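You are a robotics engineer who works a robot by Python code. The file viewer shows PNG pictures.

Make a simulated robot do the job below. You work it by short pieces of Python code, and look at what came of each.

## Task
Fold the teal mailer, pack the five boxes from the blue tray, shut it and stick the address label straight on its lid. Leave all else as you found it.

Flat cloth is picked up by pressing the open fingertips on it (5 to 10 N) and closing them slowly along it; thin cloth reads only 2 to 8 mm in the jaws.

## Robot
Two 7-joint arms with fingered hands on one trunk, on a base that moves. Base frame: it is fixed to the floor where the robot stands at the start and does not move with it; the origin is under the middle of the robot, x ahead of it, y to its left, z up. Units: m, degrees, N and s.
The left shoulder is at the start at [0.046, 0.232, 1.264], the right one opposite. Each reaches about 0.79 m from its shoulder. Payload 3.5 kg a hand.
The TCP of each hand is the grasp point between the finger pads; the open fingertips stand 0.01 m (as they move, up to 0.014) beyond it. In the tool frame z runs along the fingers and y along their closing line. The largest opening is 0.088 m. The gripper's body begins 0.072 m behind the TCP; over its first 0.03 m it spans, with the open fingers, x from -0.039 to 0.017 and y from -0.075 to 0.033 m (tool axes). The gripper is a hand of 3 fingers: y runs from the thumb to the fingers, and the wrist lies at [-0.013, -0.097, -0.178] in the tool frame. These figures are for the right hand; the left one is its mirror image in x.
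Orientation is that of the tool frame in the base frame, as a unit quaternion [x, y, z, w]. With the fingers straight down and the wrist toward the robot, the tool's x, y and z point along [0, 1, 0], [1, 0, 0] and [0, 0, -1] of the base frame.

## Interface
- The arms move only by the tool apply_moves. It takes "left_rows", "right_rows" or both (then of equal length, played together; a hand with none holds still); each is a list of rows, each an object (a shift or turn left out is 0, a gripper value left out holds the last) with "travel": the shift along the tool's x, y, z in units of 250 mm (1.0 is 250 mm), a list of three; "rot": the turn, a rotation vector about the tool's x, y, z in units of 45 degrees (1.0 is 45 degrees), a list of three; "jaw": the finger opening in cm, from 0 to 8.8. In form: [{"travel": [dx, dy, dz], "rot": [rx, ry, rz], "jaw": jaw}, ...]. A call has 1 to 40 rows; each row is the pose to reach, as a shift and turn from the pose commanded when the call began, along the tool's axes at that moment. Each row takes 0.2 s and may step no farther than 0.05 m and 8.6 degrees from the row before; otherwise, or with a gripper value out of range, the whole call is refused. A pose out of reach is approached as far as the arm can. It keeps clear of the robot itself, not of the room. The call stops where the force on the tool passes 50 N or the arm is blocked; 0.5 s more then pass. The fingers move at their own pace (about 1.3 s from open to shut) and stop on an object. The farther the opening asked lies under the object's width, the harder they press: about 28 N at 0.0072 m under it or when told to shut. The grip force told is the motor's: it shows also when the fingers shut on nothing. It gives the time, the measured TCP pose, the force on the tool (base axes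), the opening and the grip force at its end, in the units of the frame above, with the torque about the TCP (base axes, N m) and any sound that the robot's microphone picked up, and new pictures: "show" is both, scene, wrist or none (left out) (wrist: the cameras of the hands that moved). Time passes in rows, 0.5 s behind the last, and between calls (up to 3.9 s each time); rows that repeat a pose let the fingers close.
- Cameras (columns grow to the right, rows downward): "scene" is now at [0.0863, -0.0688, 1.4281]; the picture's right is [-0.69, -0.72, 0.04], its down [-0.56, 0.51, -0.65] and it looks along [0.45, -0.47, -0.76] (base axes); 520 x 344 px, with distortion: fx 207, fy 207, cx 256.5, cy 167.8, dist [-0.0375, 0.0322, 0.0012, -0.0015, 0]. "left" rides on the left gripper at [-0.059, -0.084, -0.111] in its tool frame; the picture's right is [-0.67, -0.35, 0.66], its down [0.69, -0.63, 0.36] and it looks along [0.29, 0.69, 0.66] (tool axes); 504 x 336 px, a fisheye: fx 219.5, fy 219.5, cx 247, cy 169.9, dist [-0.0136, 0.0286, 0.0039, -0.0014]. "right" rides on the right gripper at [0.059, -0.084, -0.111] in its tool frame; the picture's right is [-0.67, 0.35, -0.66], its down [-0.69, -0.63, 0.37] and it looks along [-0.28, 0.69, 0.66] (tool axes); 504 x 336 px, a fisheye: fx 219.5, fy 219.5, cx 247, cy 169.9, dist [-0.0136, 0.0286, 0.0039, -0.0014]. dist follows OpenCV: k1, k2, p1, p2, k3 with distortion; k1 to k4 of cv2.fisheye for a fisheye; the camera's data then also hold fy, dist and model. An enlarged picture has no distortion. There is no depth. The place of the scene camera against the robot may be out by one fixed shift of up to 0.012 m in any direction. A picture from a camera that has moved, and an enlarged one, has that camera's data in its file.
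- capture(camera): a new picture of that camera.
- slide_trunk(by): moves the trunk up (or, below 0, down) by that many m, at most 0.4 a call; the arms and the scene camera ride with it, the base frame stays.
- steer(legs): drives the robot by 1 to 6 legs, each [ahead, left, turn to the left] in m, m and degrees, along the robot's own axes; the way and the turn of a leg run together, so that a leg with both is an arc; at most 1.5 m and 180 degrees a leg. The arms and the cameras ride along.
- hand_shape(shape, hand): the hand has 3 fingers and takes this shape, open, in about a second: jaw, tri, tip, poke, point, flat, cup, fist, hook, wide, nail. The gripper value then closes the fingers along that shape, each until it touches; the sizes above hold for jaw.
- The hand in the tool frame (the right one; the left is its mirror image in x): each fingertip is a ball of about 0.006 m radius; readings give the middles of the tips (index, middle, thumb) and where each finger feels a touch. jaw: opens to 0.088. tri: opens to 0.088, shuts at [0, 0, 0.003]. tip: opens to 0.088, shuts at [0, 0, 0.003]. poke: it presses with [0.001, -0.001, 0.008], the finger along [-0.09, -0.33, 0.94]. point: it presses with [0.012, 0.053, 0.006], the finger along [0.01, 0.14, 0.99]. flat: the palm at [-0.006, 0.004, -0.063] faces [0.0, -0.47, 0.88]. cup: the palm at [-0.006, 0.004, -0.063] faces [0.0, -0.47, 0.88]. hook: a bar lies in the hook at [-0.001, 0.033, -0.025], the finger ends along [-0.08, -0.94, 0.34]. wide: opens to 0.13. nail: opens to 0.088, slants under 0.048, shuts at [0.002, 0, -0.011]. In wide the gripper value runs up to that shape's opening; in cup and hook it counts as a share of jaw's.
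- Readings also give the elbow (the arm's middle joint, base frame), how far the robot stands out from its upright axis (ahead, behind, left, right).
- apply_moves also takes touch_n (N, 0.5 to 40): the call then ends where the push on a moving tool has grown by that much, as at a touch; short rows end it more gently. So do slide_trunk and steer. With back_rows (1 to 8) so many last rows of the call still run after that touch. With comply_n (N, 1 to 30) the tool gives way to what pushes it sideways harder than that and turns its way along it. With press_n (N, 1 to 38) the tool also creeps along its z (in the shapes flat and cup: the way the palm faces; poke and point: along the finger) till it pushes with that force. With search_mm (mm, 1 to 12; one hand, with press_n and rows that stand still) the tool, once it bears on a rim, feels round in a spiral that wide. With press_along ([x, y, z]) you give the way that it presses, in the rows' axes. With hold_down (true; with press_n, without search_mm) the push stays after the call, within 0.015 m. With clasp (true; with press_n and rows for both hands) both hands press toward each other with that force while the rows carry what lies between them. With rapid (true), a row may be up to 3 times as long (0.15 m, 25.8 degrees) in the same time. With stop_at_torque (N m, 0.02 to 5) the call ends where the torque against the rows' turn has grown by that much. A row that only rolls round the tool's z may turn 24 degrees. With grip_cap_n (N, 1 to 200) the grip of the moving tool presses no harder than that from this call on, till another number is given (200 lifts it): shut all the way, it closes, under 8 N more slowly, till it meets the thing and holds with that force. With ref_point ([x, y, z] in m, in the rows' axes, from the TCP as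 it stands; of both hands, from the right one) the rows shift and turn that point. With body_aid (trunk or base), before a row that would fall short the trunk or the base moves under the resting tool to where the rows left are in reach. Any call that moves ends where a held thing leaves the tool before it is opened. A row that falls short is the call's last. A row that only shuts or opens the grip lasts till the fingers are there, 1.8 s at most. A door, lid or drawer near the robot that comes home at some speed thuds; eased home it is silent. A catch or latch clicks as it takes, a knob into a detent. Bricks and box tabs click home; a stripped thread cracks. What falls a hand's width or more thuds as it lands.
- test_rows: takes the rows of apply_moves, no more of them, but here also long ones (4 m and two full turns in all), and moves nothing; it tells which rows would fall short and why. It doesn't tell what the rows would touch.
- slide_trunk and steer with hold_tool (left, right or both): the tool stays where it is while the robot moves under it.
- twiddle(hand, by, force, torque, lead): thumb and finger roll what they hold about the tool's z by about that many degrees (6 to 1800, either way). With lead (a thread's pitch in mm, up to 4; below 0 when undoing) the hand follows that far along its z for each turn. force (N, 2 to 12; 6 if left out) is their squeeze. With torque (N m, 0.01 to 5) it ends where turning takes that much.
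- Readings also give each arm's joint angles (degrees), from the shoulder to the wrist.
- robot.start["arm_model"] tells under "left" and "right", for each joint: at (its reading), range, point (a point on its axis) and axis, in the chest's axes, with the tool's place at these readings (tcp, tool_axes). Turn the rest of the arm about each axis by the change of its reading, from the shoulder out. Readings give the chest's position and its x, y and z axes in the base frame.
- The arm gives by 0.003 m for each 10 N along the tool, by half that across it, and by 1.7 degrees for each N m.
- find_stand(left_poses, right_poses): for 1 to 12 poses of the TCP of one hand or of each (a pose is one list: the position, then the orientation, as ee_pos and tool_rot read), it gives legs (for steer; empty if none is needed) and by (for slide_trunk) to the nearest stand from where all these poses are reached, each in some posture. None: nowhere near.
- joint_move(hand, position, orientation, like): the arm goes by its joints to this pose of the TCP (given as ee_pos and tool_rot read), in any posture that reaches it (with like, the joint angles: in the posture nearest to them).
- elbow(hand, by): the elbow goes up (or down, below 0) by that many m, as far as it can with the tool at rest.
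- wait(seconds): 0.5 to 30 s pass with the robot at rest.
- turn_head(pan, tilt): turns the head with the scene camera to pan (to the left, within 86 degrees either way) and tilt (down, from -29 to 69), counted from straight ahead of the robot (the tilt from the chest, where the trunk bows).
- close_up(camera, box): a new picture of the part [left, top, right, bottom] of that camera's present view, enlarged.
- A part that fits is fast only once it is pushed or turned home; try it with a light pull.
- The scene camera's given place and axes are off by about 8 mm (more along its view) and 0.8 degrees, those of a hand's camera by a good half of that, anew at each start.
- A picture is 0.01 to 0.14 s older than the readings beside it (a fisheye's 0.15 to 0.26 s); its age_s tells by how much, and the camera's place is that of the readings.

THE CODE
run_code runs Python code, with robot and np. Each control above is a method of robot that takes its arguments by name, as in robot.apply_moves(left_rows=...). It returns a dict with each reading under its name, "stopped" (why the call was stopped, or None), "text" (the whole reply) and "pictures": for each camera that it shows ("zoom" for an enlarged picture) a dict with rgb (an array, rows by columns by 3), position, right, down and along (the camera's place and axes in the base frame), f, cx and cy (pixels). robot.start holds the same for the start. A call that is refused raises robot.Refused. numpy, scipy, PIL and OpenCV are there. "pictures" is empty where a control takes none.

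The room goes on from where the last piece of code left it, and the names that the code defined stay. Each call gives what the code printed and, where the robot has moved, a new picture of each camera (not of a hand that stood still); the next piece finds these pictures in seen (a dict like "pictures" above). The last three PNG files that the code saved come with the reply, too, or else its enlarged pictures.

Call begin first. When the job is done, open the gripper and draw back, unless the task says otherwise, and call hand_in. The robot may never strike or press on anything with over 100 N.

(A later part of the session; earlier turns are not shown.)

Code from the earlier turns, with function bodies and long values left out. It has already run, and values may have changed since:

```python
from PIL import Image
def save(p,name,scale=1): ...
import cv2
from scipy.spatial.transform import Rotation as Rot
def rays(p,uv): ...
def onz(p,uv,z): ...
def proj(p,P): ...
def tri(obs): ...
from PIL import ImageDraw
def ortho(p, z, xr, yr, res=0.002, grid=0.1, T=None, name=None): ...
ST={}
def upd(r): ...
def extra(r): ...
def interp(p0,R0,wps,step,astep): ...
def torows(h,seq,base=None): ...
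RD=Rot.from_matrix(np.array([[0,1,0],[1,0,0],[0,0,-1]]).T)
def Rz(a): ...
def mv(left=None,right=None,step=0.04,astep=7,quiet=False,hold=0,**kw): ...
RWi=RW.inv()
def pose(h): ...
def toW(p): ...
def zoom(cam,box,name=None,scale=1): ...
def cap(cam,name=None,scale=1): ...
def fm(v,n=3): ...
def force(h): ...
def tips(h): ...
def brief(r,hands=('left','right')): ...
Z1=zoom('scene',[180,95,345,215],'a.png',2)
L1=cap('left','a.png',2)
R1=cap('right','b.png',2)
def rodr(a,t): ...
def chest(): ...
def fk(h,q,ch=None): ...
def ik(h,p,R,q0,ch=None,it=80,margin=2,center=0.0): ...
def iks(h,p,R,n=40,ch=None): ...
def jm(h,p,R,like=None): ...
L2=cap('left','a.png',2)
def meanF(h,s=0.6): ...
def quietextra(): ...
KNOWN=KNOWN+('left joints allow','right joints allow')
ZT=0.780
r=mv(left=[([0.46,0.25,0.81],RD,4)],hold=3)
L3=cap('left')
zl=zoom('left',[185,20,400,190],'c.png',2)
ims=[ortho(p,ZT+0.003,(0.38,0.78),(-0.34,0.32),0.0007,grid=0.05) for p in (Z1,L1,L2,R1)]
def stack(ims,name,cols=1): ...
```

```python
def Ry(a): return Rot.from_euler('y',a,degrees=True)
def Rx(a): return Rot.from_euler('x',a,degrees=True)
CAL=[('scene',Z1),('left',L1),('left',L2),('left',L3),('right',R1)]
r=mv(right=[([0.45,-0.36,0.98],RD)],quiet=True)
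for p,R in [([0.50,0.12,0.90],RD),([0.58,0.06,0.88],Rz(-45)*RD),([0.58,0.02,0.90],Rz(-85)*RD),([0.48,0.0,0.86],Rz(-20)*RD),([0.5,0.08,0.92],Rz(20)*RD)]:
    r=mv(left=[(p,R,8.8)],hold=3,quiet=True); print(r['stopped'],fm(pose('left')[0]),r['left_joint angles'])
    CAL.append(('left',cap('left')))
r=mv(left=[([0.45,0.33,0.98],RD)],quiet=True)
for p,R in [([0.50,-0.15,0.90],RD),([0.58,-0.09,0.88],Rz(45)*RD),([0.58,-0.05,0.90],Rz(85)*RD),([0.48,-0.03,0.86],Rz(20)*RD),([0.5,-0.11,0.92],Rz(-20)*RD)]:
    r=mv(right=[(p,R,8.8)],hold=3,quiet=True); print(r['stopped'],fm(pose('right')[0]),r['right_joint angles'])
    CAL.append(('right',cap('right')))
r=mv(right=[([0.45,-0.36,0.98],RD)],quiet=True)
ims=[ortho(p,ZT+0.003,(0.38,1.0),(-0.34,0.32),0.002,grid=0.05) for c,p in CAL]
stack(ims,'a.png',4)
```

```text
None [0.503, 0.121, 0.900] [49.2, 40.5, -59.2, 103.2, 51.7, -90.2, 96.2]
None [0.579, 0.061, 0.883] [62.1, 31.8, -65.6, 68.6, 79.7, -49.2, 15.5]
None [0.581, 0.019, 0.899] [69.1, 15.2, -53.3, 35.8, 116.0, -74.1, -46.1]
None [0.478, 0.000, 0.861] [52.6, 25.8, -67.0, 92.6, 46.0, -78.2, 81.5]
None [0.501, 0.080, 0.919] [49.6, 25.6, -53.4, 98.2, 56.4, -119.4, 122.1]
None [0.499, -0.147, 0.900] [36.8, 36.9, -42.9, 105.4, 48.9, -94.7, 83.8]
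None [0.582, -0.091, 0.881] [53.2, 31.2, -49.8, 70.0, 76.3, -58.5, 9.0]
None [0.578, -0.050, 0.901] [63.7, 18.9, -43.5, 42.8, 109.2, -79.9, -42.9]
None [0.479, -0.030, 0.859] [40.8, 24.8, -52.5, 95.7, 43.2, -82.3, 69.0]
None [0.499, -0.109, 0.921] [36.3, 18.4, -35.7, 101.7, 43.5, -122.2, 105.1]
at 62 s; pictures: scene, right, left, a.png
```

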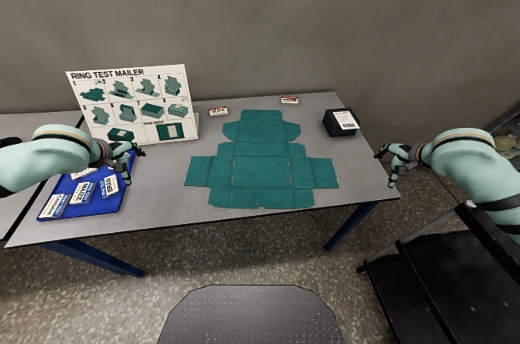

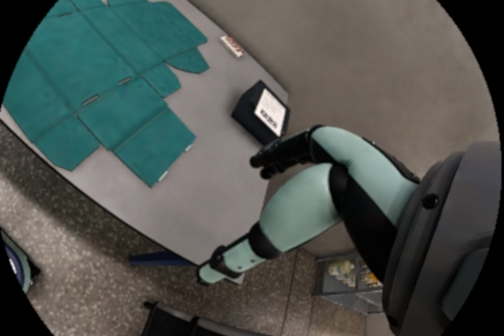

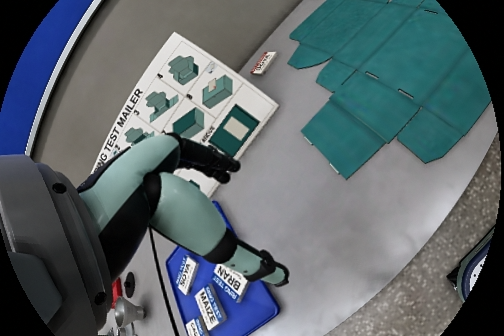

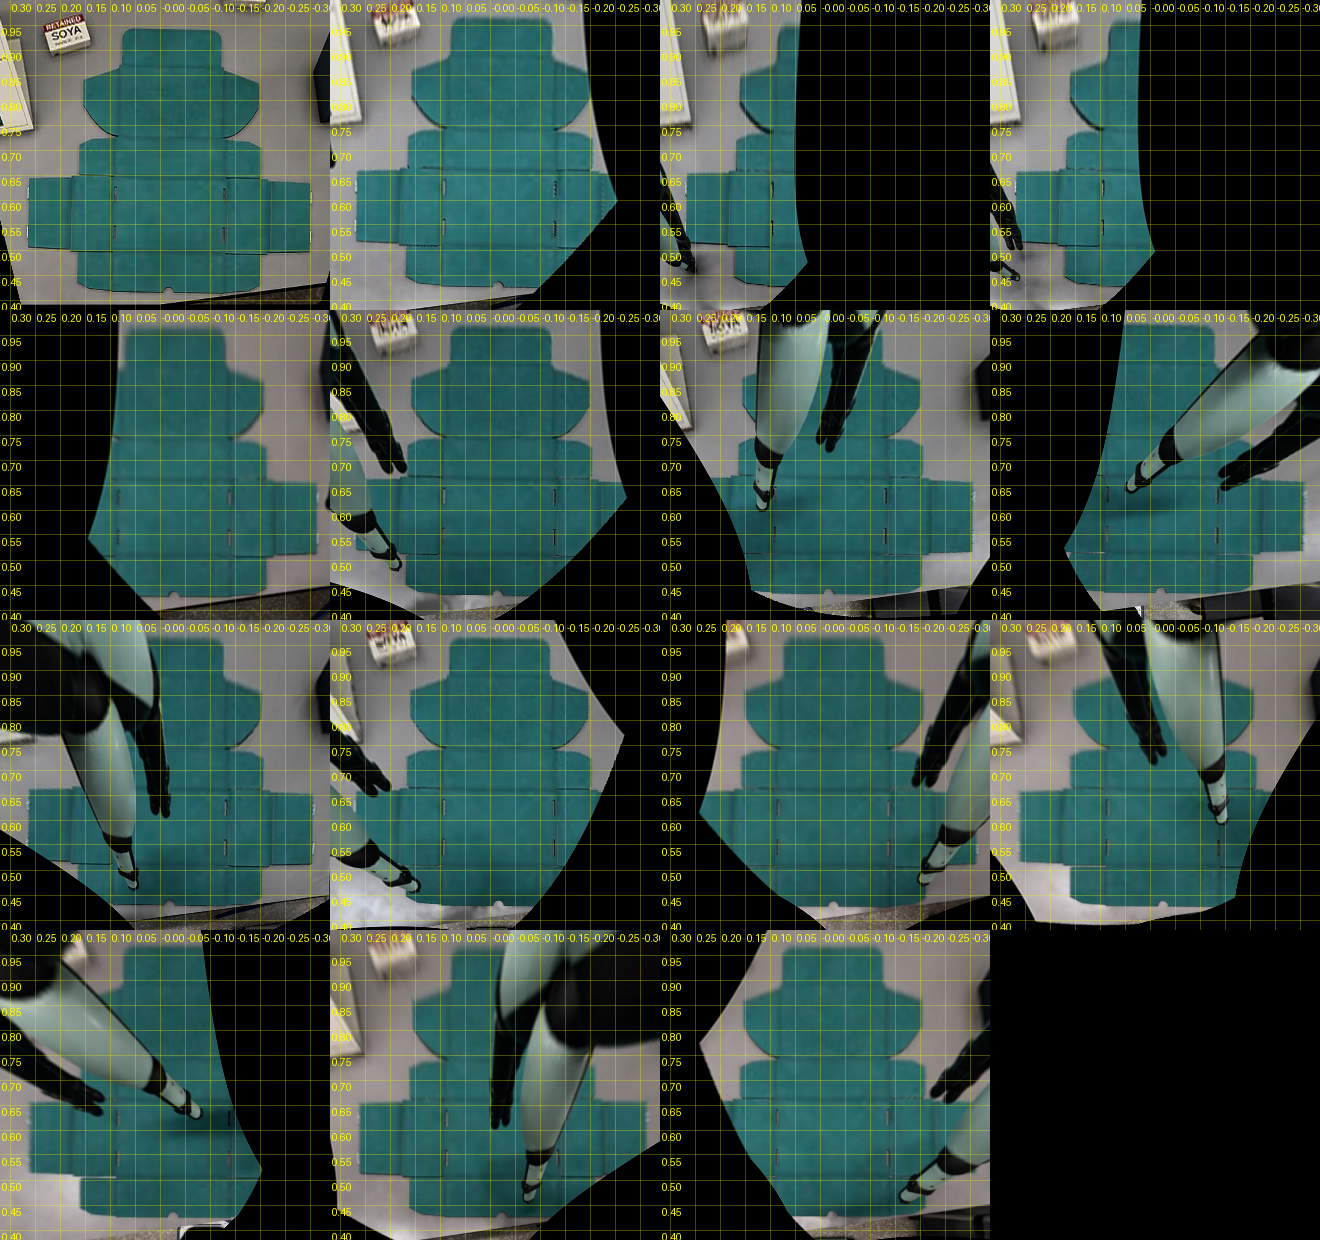

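```python
from scipy.optimize import least_squares
def teal(im):
    a=np.asarray(im).astype(np.float32); return np.clip((a[...,1]-a[...,0])/(a[...,1]+a[...,0]+25),0,0.3)/0.3
XR=(0.38,1.02);YR=(-0.36,0.34);RES=0.0005;ZB=ZT+0.002
O=[teal(ortho(p,ZB,XR,YR,RES,grid=0)) for c,p in CAL]
O=[cv2.GaussianBlur(o,(0,0),2) for o in O]
feats=[(0.612,0.090),(0.534,0.091),(0.608,-0.128),(0.530,-0.127),(0.422,-0.016),(0.436,0.165),(0.432,-0.198),(0.505,0.264),(0.644,0.262),(0.497,-0.299),(0.634,-0.299),(0.715,0.160),(0.708,-0.201),(0.728,0.10),(0.724,-0.14),(0.838,0.154),(0.832,-0.198),(0.938,0.072),(0.934,-0.118),(0.863,0.08),(0.858,-0.124),(0.497,0.168),(0.492,-0.2)]
def px(x,y): return int(round((XR[1]-x)/RES)),int(round((YR[1]-y)/RES))
obs=[]
for j,(x,y) in enumerate(feats):
    r0,c0=px(x,y);h=40;T=O[0][r0-h:r0+h,c0-h:c0+h]
    for i,(c,p) in enumerate(CAL):
        s=50; A=O[i][max(r0-h-s,0):r0+h+s,max(c0-h-s,0):c0+h+s]
        m=cv2.matchTemplate(A,T,cv2.TM_CCOEFF_NORMED); _,sc,_,loc=cv2.minMaxLoc(m)
        if sc>(0.8 if j<4 else 0.95):
            rr=max(r0-h-s,0)+loc[1]+h; cc=max(c0-h-s,0)+loc[0]+h
            P=np.array([XR[1]-rr*RES,YR[1]-cc*RES,ZB]); obs.append((i,j,P))
print(len(obs),np.bincount([o[0] for o in obs]))
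def corr(p,d):
    C=np.array([p['right'],p['down'],p['along']]).T
    C=Rot.from_matrix(C).as_matrix()
    q=dict(p); q['position']=p['position']+C@d[:3]; C2=C@Rot.from_rotvec(d[3:6]).as_matrix()
    q['right'],q['down'],q['along']=C2.T; return q
ci={'scene':0,'left':1,'right':2}
camdir=[]
for i,j,P in obs:
    p=CAL[i][1]; C=Rot.from_matrix(np.array([p['right'],p['down'],p['along']]).T).as_matrix(); camdir.append(C.T@(P-p['position']))
def resid(x):
    D=x[:18].reshape(3,6);F=x[18:].reshape(-1,3);out=[]
    cs=[corr(p,D[ci[c]]) for c,p in CAL]
    for (i,j,P),cd in zip(obs,camdir):
        q=cs[i];v=np.array([q['right'],q['down'],q['along']]).T@cd
        X=q['position']+v*(F[j,2]-q['position'][2])/v[2]
        out+=list((X-F[j])[:2]/(0.0005 if i==0 else 0.001))
    out+=list((F[:,2]-ZB)/np.r_[[0.0005]*4,[0.003]*(len(F)-4)])
    out+=list(D[0,:3]/0.01)+list(D[0,3:]/0.014)+list(D[1:,:3].ravel()/0.004)+list(D[1:,3:].ravel()/0.008)
    return np.array(out)
x0=np.r_[np.zeros(18),np.array([[x+0.012,y,ZB] for x,y in feats]).ravel()]
sol=least_squares(resid,x0,loss='soft_l1',x_scale=0.001)
D=sol.x[:18].reshape(3,6);print(D[:,:3]*1000,np.degrees(D[:,3:]));print(sol.x[18:].reshape(-1,3))
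e=resid(sol.x)[:2*len(obs)];print(np.median(np.abs(e)),np.percentile(np.abs(e),90))
```

```text
242 [23 19 10 10 16 21 16 12 16 18 19 15 14 15 18]
[[  7.6083  -7.1013 -12.3321]
 [  3.0089  -4.2158  -7.1438]
 [  2.8557   0.1005  -2.5777]] [[ 0.4018 -0.2371 -0.7796]
 [-0.5201 -0.2705 -0.3865]
 [ 0.2266 -0.1964 -0.0297]]
[[ 0.6275  0.0889  0.7819]
 [ 0.5466  0.0886  0.7823]
 [ 0.6272 -0.1357  0.7817]
 [ 0.5466 -0.136   0.7817]
 [ 0.4333 -0.0231  0.7817]
 [ 0.4375  0.1619  0.7961]
 [ 0.4456 -0.2092  0.783 ]
 [ 0.4951  0.255   0.803 ]
 [ 0.6552  0.2644  0.7842]
 [ 0.5141 -0.3131  0.7818]
 [ 0.6567 -0.3114  0.7822]
 [ 0.7336  0.1626  0.7823]
 [ 0.7314 -0.2095  0.7826]
 [ 0.7488  0.1004  0.7809]
 [ 0.7474 -0.1465  0.7823]
 [ 0.8593  0.1578  0.7828]
 [ 0.8608 -0.205   0.7819]
 [ 0.9655  0.0746  0.7821]
 [ 0.9637 -0.1207  0.7824]
 [ 0.8889  0.0828  0.7807]
 [ 0.8869 -0.1284  0.7813]
 [ 0.5058  0.1662  0.7853]
 [ 0.5087 -0.2111  0.7821]]
0.8699020582026984 6.835784581242595
at 62 s; pictures: none, as the robot has not moved
```

```python
x=sol.x.copy(); x[18:].reshape(-1,3)[:,2]=ZB; x[18:].reshape(-1,3)[5]=[0.449,0.164,ZB]; x[18:].reshape(-1,3)[7]=[0.517,0.265,ZB]
sol=least_squares(resid,x,loss='cauchy',x_scale=0.001)
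e=np.linalg.norm(resid(sol.x)[:2*len(obs)].reshape(-1,2),axis=1)
keep=e<3.5; print(keep.sum(),[(obs[k][0],obs[k][1],round(e[k])) for k in np.where(~keep)[0]])
obs=[o for o,k in zip(obs,keep) if k]; camdir=[o for o,k in zip(camdir,keep) if k]
sol=least_squares(resid,sol.x,loss='soft_l1',x_scale=0.001)
D=sol.x[:18].reshape(3,6);print(D[:,:3]*1000,np.degrees(D[:,3:]));print(sol.x[18:].reshape(-1,3))
e=resid(sol.x)[:2*len(obs)];print(np.median(np.abs(e)),np.percentile(np.abs(e),90))
```

```text
191 [(12, 1, 4), (12, 3, 5), (12, 4, 4), (4, 5, 34), (6, 5, 14), (7, 5, 33), (8, 5, 11), (10, 5, 8), (11, 5, 28), (12, 5, 38), (13, 5, 29), (5, 6, 15), (10, 6, 39), (11, 6, 36), (12, 6, 25), (13, 6, 13), (3, 7, 9), (8, 7, 21), (10, 7, 27), (11, 7, 26), (12, 7, 35), (13, 7, 26), (6, 8, 6), (10, 8, 7), (12, 8, 4), (14, 8, 28), (4, 9, 42), (5, 9, 22), (13, 9, 39), (14, 9, 31), (5, 10, 5), (9, 10, 33), (0, 11, 65), (12, 14, 25), (2, 15, 5), (9, 16, 4), (2, 17, 7), (7, 17, 18), (12, 17, 5), (9, 18, 4), (12, 18, 44), (3, 19, 4), (7, 19, 26), (9, 19, 4), (12, 19, 4), (9, 20, 4), (12, 20, 12), (4, 21, 33), (12, 21, 40), (9, 22, 6), (11, 22, 4)]
[[  8.6518  -6.2447 -12.5493]
 [  3.6001  -3.859   -6.5636]
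 [  1.702    0.2239  -2.3551]] [[ 0.5152 -0.3447 -0.7867]
 [-0.4954 -0.4336 -0.5067]
 [ 0.3807 -0.0856  0.0415]]
[[ 0.628   0.0895  0.782 ]
 [ 0.547   0.0891  0.7823]
 [ 0.6281 -0.1352  0.7817]
 [ 0.5474 -0.1353  0.7817]
 [ 0.4339 -0.0227  0.7817]
 [ 0.4452  0.1631  0.7825]
 [ 0.4467 -0.2092  0.7824]
 [ 0.5135  0.2649  0.784 ]
 [ 0.6567  0.2657  0.7836]
 [ 0.5164 -0.3131  0.7813]
 [ 0.6577 -0.3109  0.7824]
 [ 0.7327  0.1628  0.783 ]
 [ 0.7324 -0.2089  0.7827]
 [ 0.75    0.1013  0.7807]
 [ 0.7487 -0.1458  0.7822]
 [ 0.8599  0.1587  0.7835]
 [ 0.862  -0.2044  0.7823]
 [ 0.9661  0.0756  0.7833]
 [ 0.9662 -0.1202  0.7827]
 [ 0.8909  0.0837  0.7808]
 [ 0.8884 -0.1278  0.7817]
 [ 0.5076  0.1672  0.783 ]
 [ 0.5094 -0.2106  0.7823]]
0.5168396897316241 1.5870462548348787
at 62 s; pictures: none, as the robot has not moved
```

```python
DC={c:D[ci[c]].copy() for c in ci}
def toWc(p,cam):
    return corr(toW(p),DC[cam])
def zoom(cam,box,name=None,scale=1):
    r=robot.close_up(camera=cam,box=[int(b) for b in box]); p=toWc(r['pictures']['zoom'],cam)
    if name: save(p,name,scale)
    return p
def cap(cam,name=None,scale=1):
    r=robot.capture(camera=cam); p=toWc(r['pictures'][cam],cam)
    if name: save(p,name,scale)
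    return p
Z1c=corr(Z1,DC['scene'])
ortho(Z1c,ZB,(0.40,1.0),(-0.33,0.29),0.0005,grid=0.05,name='a.png')
r=upd(robot.hand_shape(shape='nail',hand='left')); brief(r,('left',)); print(r['left_fingertips'])
r=mv(left=[(pose('left')[0],RD,3.0)],hold=5); print(r['left_fingertips'])
zoom('left',[190,150,310,270],'b.png',2)
r=mv(left=[(pose('left')[0],RD,0.4)],hold=5); print(r['left_fingertips'])
zoom('left',[170,130,310,270],'c.png',2)
```

```text
t 62.6 stopped: None
  left p [0.4511, 0.3310, 0.9792] y [1.00, -0.00, -0.00] z [-0.00, 0.00, -1.00] F [-0.8, 0.5, -0.2] T [-0.02, -0.00, 0.06] w 0.0826 g 0.0 q [28, 78, -34, 120, 68, -72, 72] elb [0.13, 0.52, 1.18]
[[-0.0012, 0.0487, 0.0021], [0.0062, -0.0036, -0.038], [0.0007, -0.0501, 0.0005]]
t 64.7 stopped: None
  left p [0.4509, 0.3291, 0.9794] y [1.00, 0.00, 0.01] z [0.01, 0.00, -1.00] F [0.0, 0.1, -0.1] T [0.01, 0.03, -0.01] w 0.0298 g 0.0 q [28, 77, -34, 120, 67, -73, 73] elb [0.13, 0.52, 1.18]
   >> left_mean force: [0.02, -0.09, -0.1]
   >> right_mean force: [-0.14, 0.11, 0.03]
[[-0.0009, 0.021, -0.0102], [0.007, -0.0031, -0.0395], [-0.0006, -0.0203, -0.0122]]
t 66.4 stopped: None
  left p [0.4519, 0.3294, 0.9800] y [1.00, -0.00, -0.00] z [-0.00, 0.00, -1.00] F [-1.7, 0.4, -1.8] T [-0.02, 0.03, 0.00] w 0.0055 g 0.1 q [28, 78, -34, 120, 68, -73, 72] elb [0.13, 0.52, 1.18]
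   >> left_mean force: [0.13, -0.27, -0.02]
   >> right_mean force: [0.04, 0.04, 0.14]
[[-0.0037, 0.0061, -0.0121], [0.0088, -0.0045, -0.0393], [-0.0015, -0.0089, -0.0127]]
at 66 s; pictures: scene, left, a.png, b.png, c.png
```

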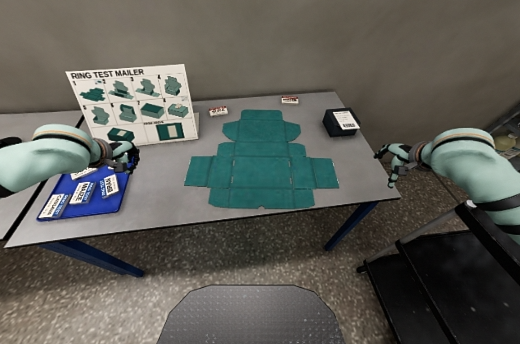

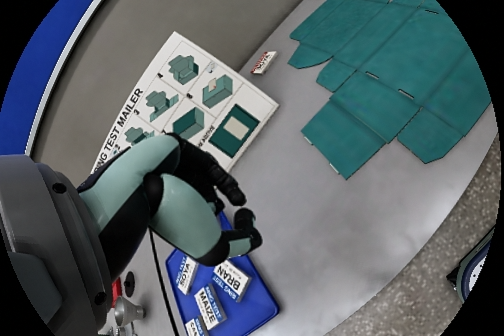

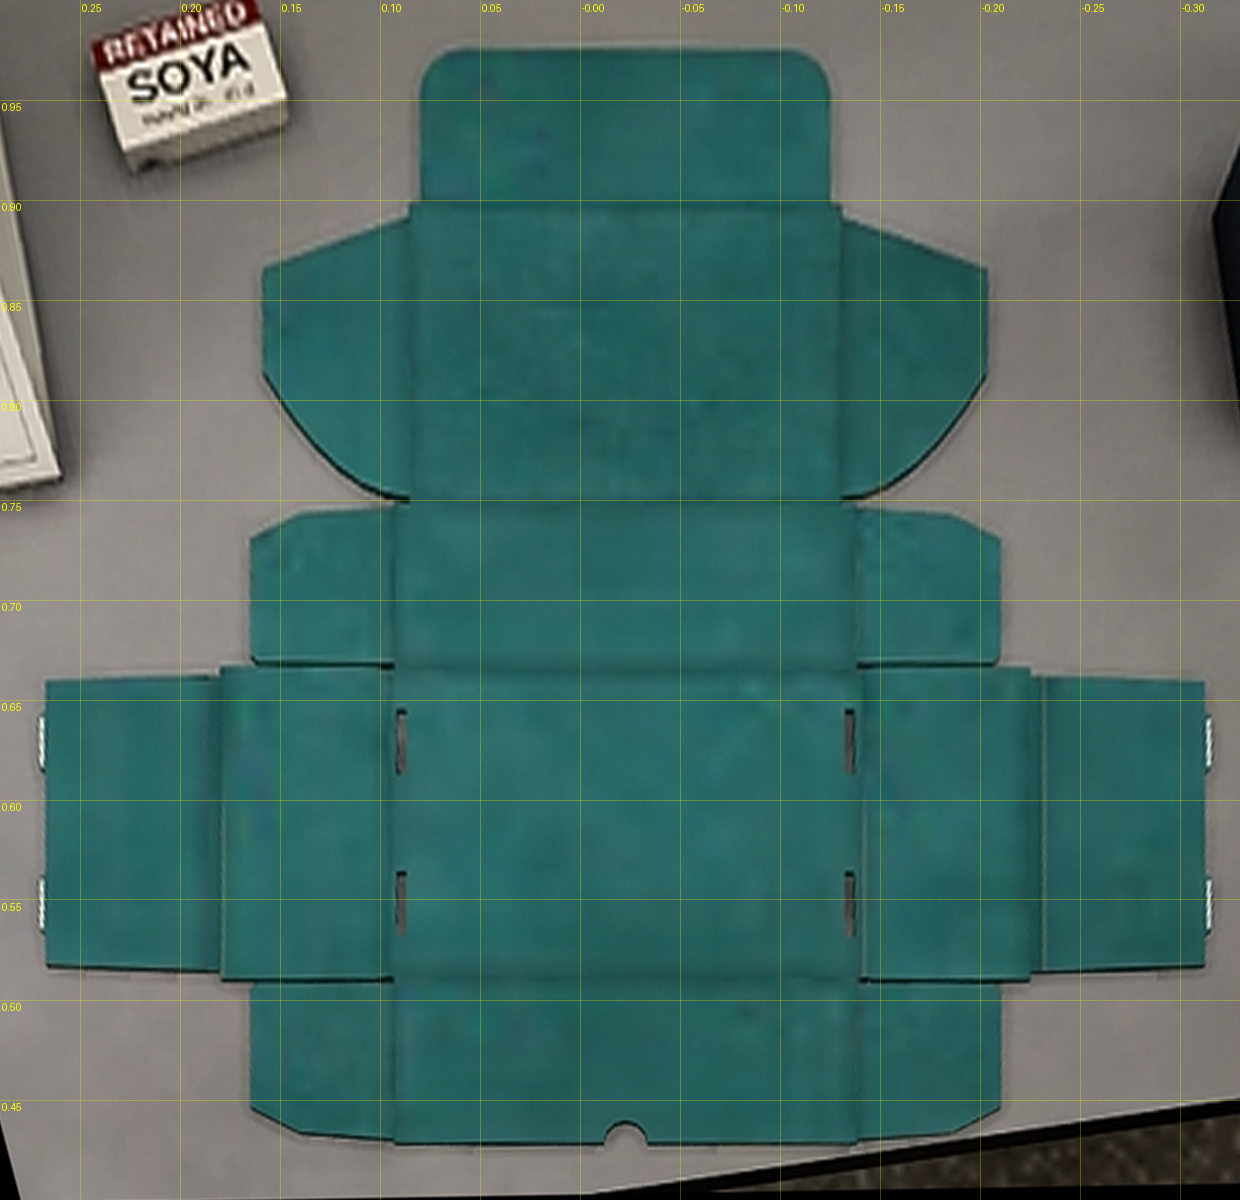

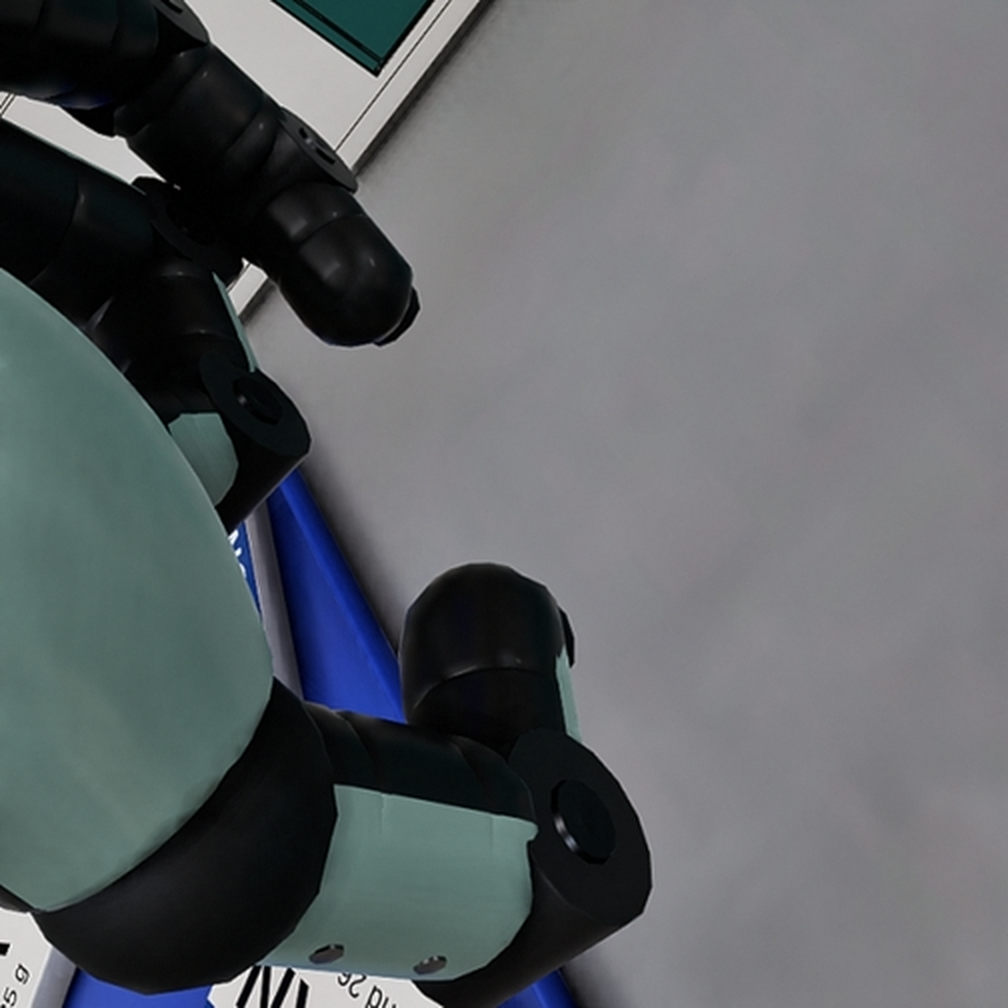

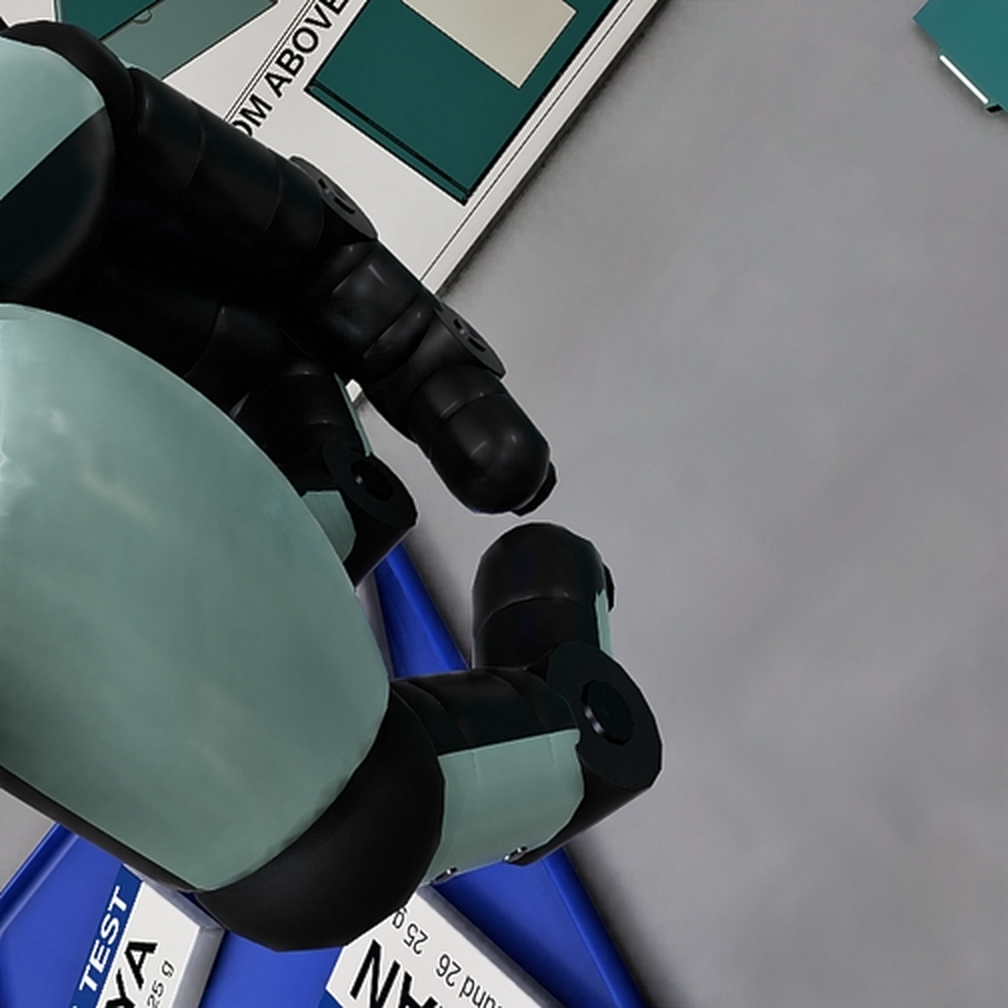

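```python
zlc=corr(zl,DC['left'])
def sp(c,r): return proj(Z1c,[1-r*0.0005,0.29-c*0.0005,ZB])[0]
for n,a,b in [('side front corner',(222,978),(452,670)),('ear corner',(251,1107),(686,778)),('ear chamfer',(301,1131),(864,720)),('inner far',(46,682),(118,653)),('side far',(220,667),(248,486)),('back ear',(251,539),(224,412)),('wing far',(263,269),(160,348)),('wing near',(263,372),(186,361)),('slot',(397,871),(593,333)),('slot',(406,934),(695,337))]:
    print(n,*tri([(Z1c,sp(*a)),(zlc,np.array(b)/2)]))
p=zoom('scene',[315,100,375,145],'a.png',2)
p=zoom('scene',[30,140,145,225],'b.png',2)
ortho(p,ZT+0.02,(0.35,0.8),(0.3,0.8),0.0005,grid=0.05,name='c.png')
```

```text
side front corner [0.5111 0.179  0.7818] [0.0, 0.0]
ear corner [0.4465 0.1645 0.7821] [0.0001, 0.0001]
ear chamfer [0.4347 0.1397 0.7813] [0.0001, 0.0001]
inner far [0.6586 0.2668 0.7825] [0.0, 0.0]
side far [0.6678 0.1806 0.7806] [0.0002, 0.0002]
back ear [0.7305 0.1646 0.7821] [0.0002, 0.0002]
wing far [0.867  0.159  0.7808] [0.0002, 0.0002]
wing near [0.8126 0.1575 0.7828] [0.0008, 0.0008]
slot [0.5641 0.0914 0.7825] [0.0001, 0.0001]
slot [0.5322 0.0868 0.7832] [0.0, 0.0]
at 66 s; pictures: a.png, b.png, c.png
```

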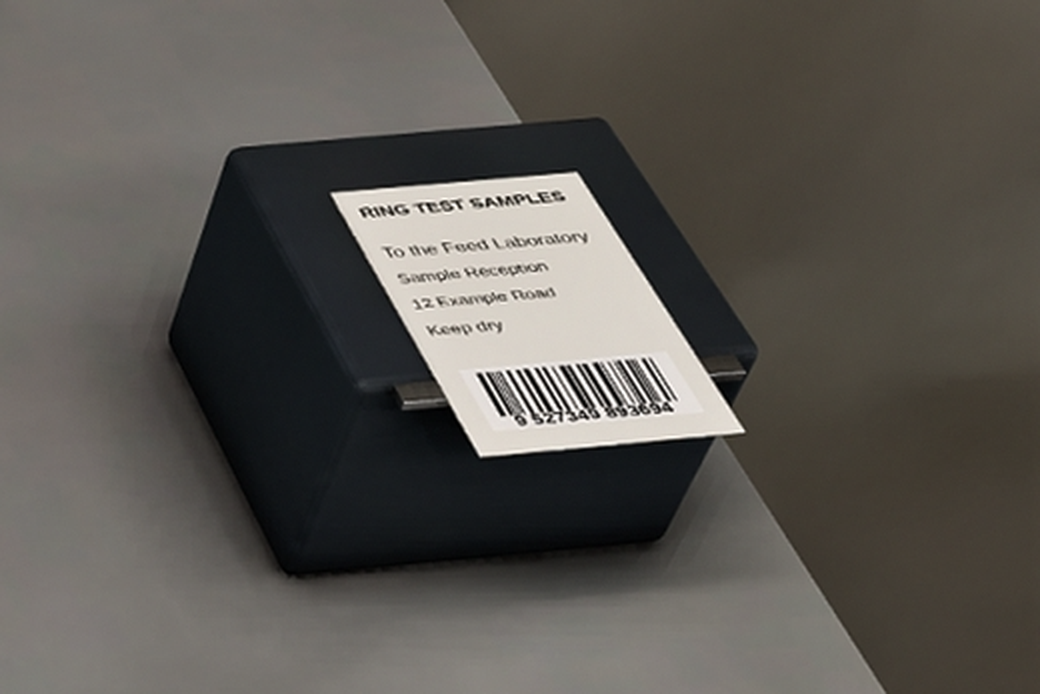

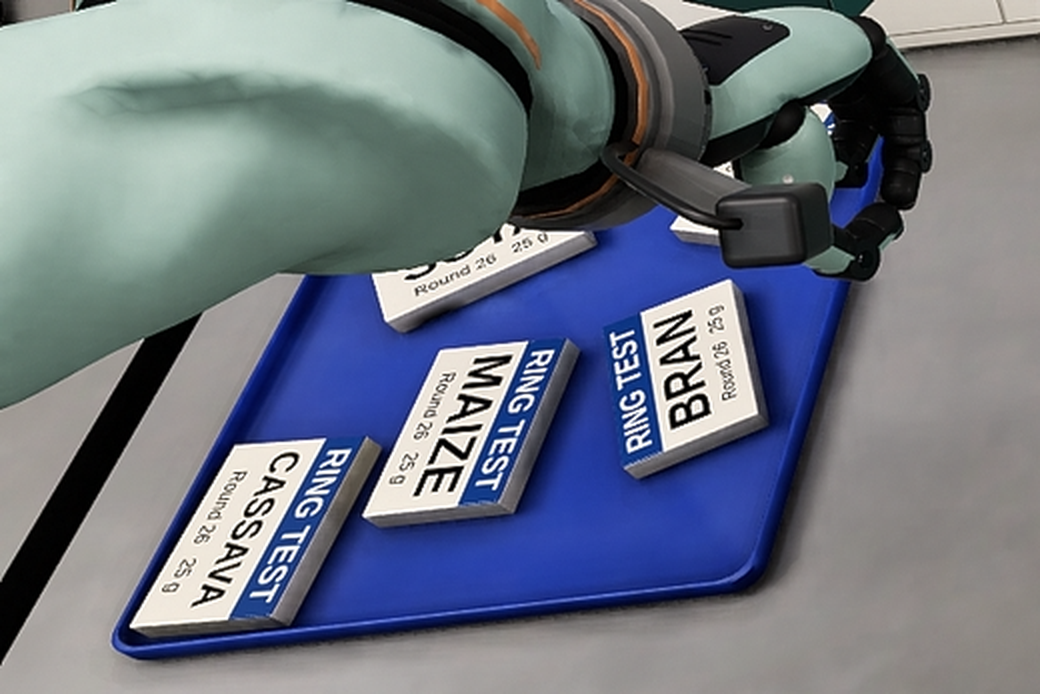

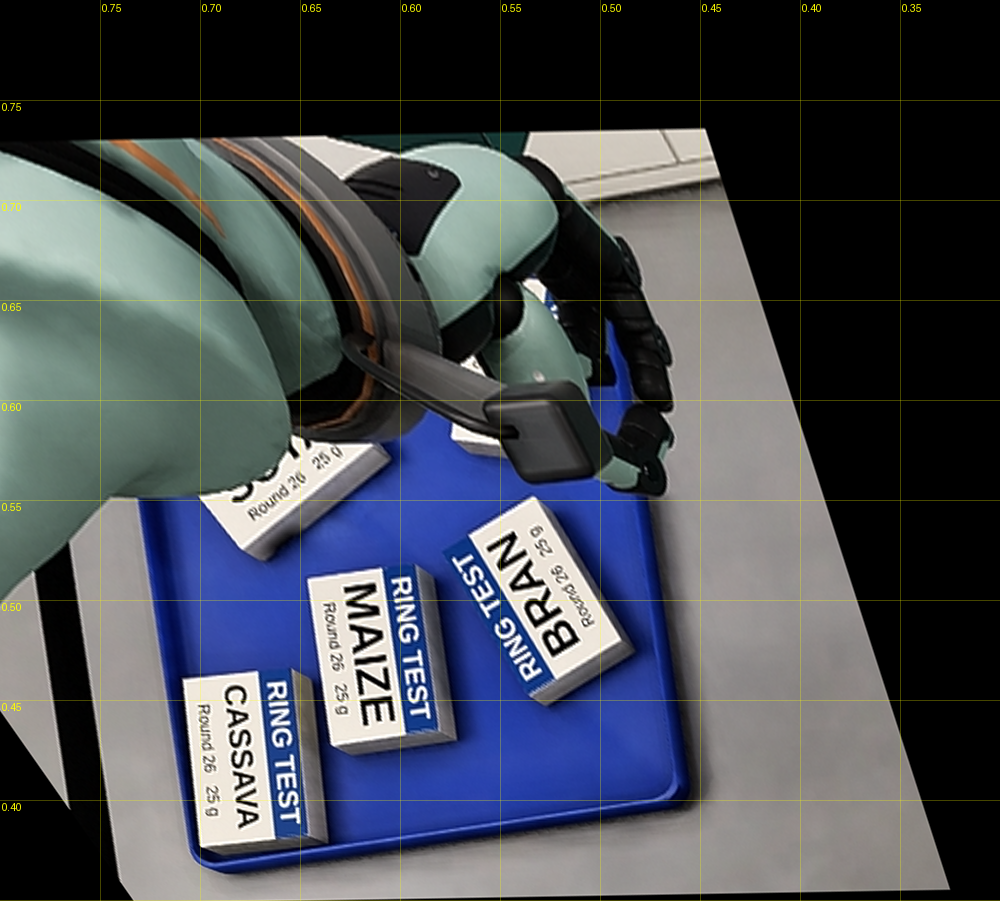

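```python
def Rax(y,z):
    y=np.array(y,float);z=np.array(z,float);z/=np.linalg.norm(z);y=y-z*(y@z);y/=np.linalg.norm(y)
    return Rot.from_matrix(np.array([np.cross(y,z),y,z]).T)
def test(h,wps,step=0.04,astep=7):
    rows=torows(h,interp(*pose(h),wps,step,astep))[:40]
    return robot.test_rows(**{h+'_rows':rows})['text']
u=np.array([0.77,0,0.64]);a=np.radians(70);mY=np.array([0,-1,0])
RS=Rax(np.cos(a)*mY+np.sin(a)*u,-np.cos(a)*u+np.sin(a)*mY)
print(test('left',[([0.42,0.0,1.05],RS)]))
r=mv(left=[([0.42,0.0,1.05],RS)])
def zoomat(cam,P,half,name=None,scale=1,ref=None):
    c=ref if ref is not None else cap(cam)
    uv=proj(c,P)[0]; H,W=c['rgb'].shape[:2]; asp=1.5 if cam=='scene' else 1
    b=[max(0,uv[0]-half*asp),max(0,uv[1]-half),min(W,uv[0]+half*asp),min(H,uv[1]+half)]
    return zoom(cam,b,name,scale)
def sideview(h,label):
    p,R=pose(h)
    z=zoomat('scene',p+R.apply([0,-0.01,-0.05]),62)
    T=lambda P: p+R.apply(np.stack([P[:,2],P[:,1],-P[:,0]],1))
    im=ortho(z,0.0,(-0.02,0.16),(-0.11,0.11),0.0004,grid=0.02,T=T)
    ImageDraw.Draw(im).text((60,20),label+'\n'+str(ST[h+'_fingertips']),fill=(255,0,0)); return im
ims=[]
for j in (0.4,3.0,4.6):
    r=mv(left=[(*pose('left'),j)],hold=4,quiet=True); ims.append(sideview('left','nail %.1f'%j))
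r=upd(robot.hand_shape(shape='poke',hand='left')); ims.append(sideview('left','poke'))
stack(ims,'a.png',2); ims=[]
for s in('point','flat','hook','jaw'):
    r=upd(robot.hand_shape(shape=s,hand='left')); upd(robot.wait(seconds=0.5)); ims.append(sideview('left',s))
stack(ims,'b.png',2); ims=[]
for j in (5,2.5,0.4):
    r=mv(left=[(*pose('left'),j)],hold=4,quiet=True); ims.append(sideview('left','jaw %.1f'%j))
r=upd(robot.hand_shape(shape='wide',hand='left')); upd(robot.wait(seconds=0.5)); ims.append(sideview('left','wide'))
stack(ims,'c.png',2)
```

```text
every row is in reach
left fingertips at the last pose, as now bent (base frame): [[0.362, -0.223, 1.059], [0.384, -0.202, 1.051], [0.357, -0.212, 1.05]]
t 70.4 stopped: None
  left p [0.4184, 0.0007, 1.0498] y [0.72, -0.34, 0.60] z [-0.27, -0.94, -0.22] F [0.6, -0.1, -0.4] T [0.00, 0.04, 0.00] w 0.004 g 0.1 q [22, 24, -25, 98, 135, -50, -17] elb [0.16, 0.34, 0.98]
at 90 s; pictures: scene, left, a.png, b.png, c.png
```

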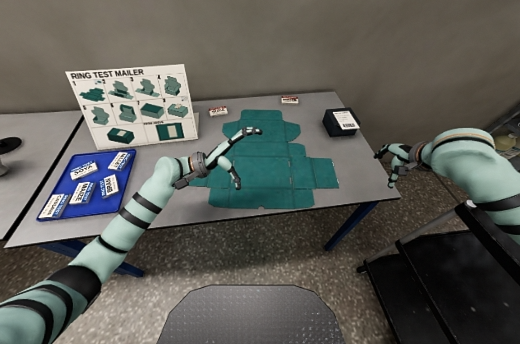

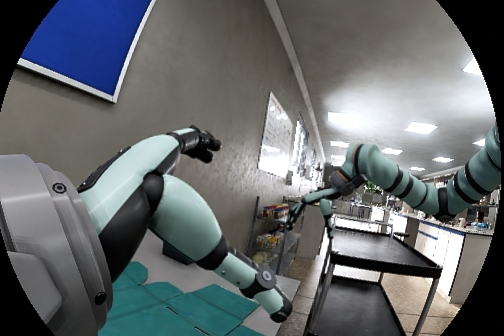

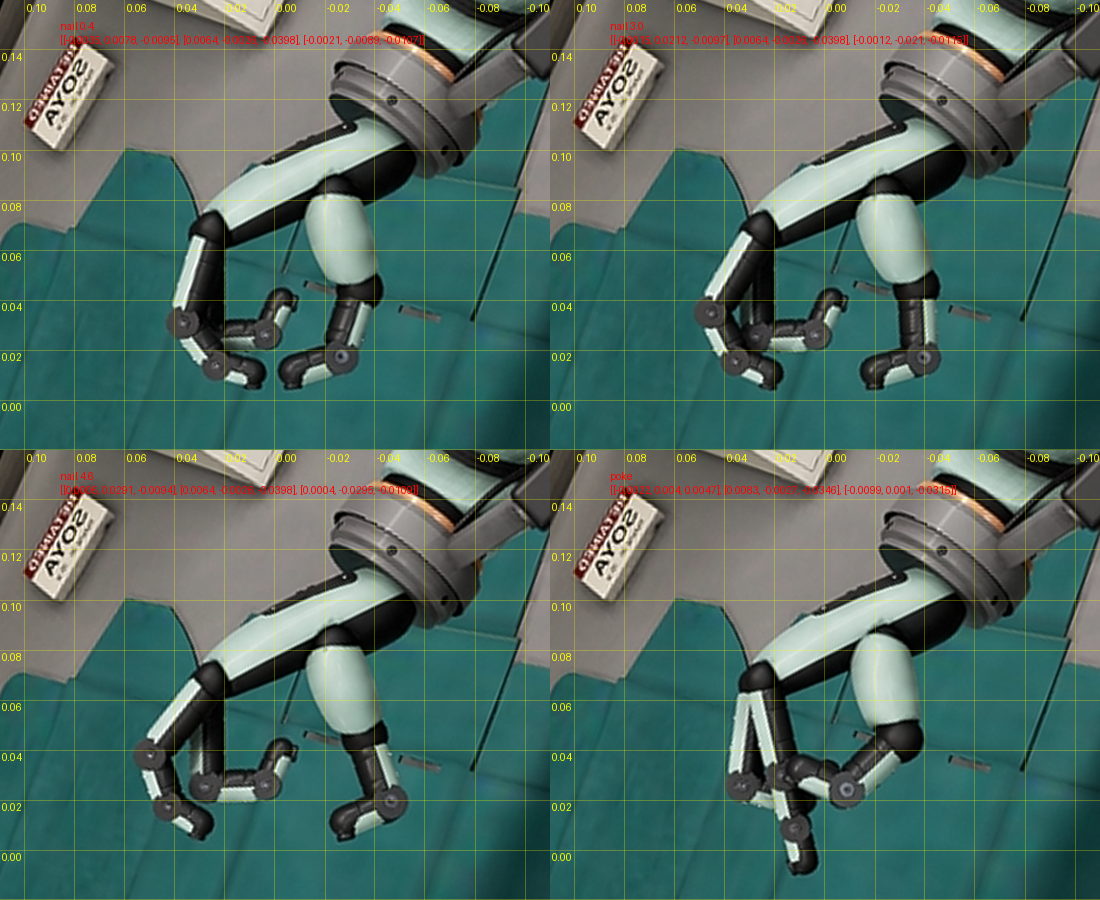

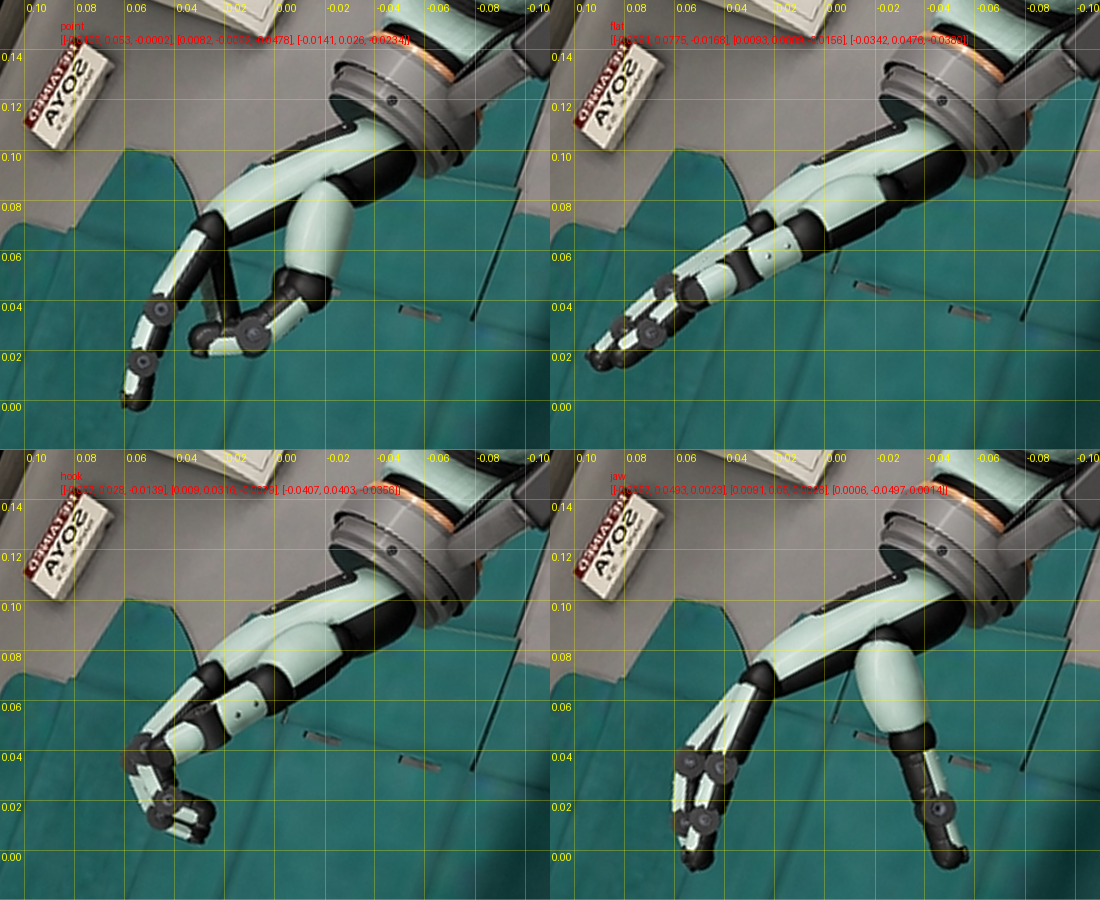

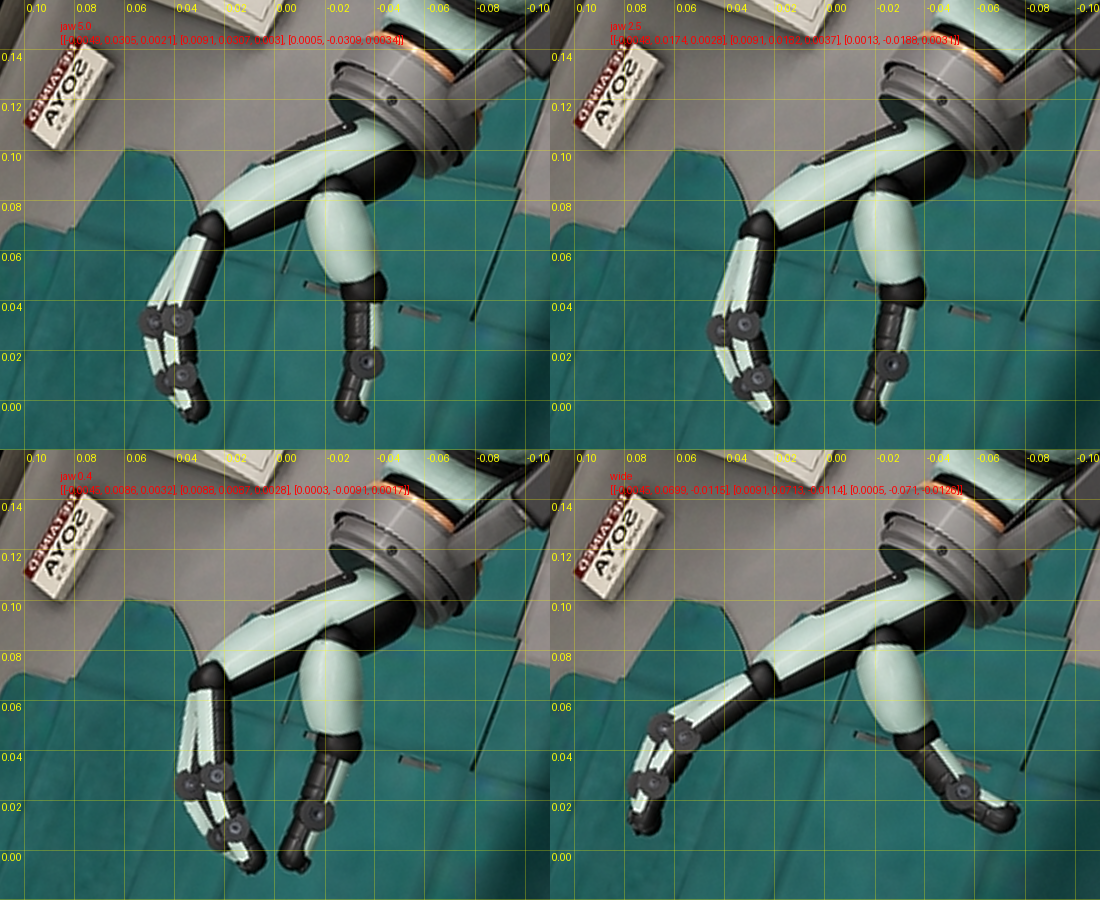

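```python
r=upd(robot.hand_shape(shape='nail',hand='left'))
r=mv(left=[([0.30,0.0,1.2],RS,3.0)],hold=4)
def tipview(h,label):
    p,R=pose(h)
    z=zoomat('scene',p+R.apply([0,0,-0.015]),30)
    T=lambda P: p+R.apply(np.stack([P[:,2],P[:,1],-P[:,0]],1))
    im=ortho(z,0.0,(-0.005,0.04),(-0.055,0.055),0.0001,grid=0.01,T=T)
    ImageDraw.Draw(im).text((60,20),label+'\n'+str(ST[h+'_fingertips']),fill=(255,0,0)); return im
ims=[tipview('left','3.0')]
r=mv(left=[(*pose('left'),4.5)],hold=4,quiet=True); ims.append(tipview('left','4.5'))
stack(ims,'a.png')
```

```text
t 92.5 stopped: None
  left p [0.3005, 0.0001, 1.2020] y [0.72, -0.34, 0.61] z [-0.26, -0.94, -0.22] F [0.2, 0.7, 0.3] T [-0.01, -0.01, 0.00] w 0.0305 g 0.0 q [31, 51, -35, 139, 86, -13, 38] elb [0.18, 0.45, 1.08]
   >> left_mean force: [-0.11, 0.0, 0.3]
   >> right_mean force: [-0.1, 0.07, 0.15]
at 94 s; pictures: scene, left, a.png
```

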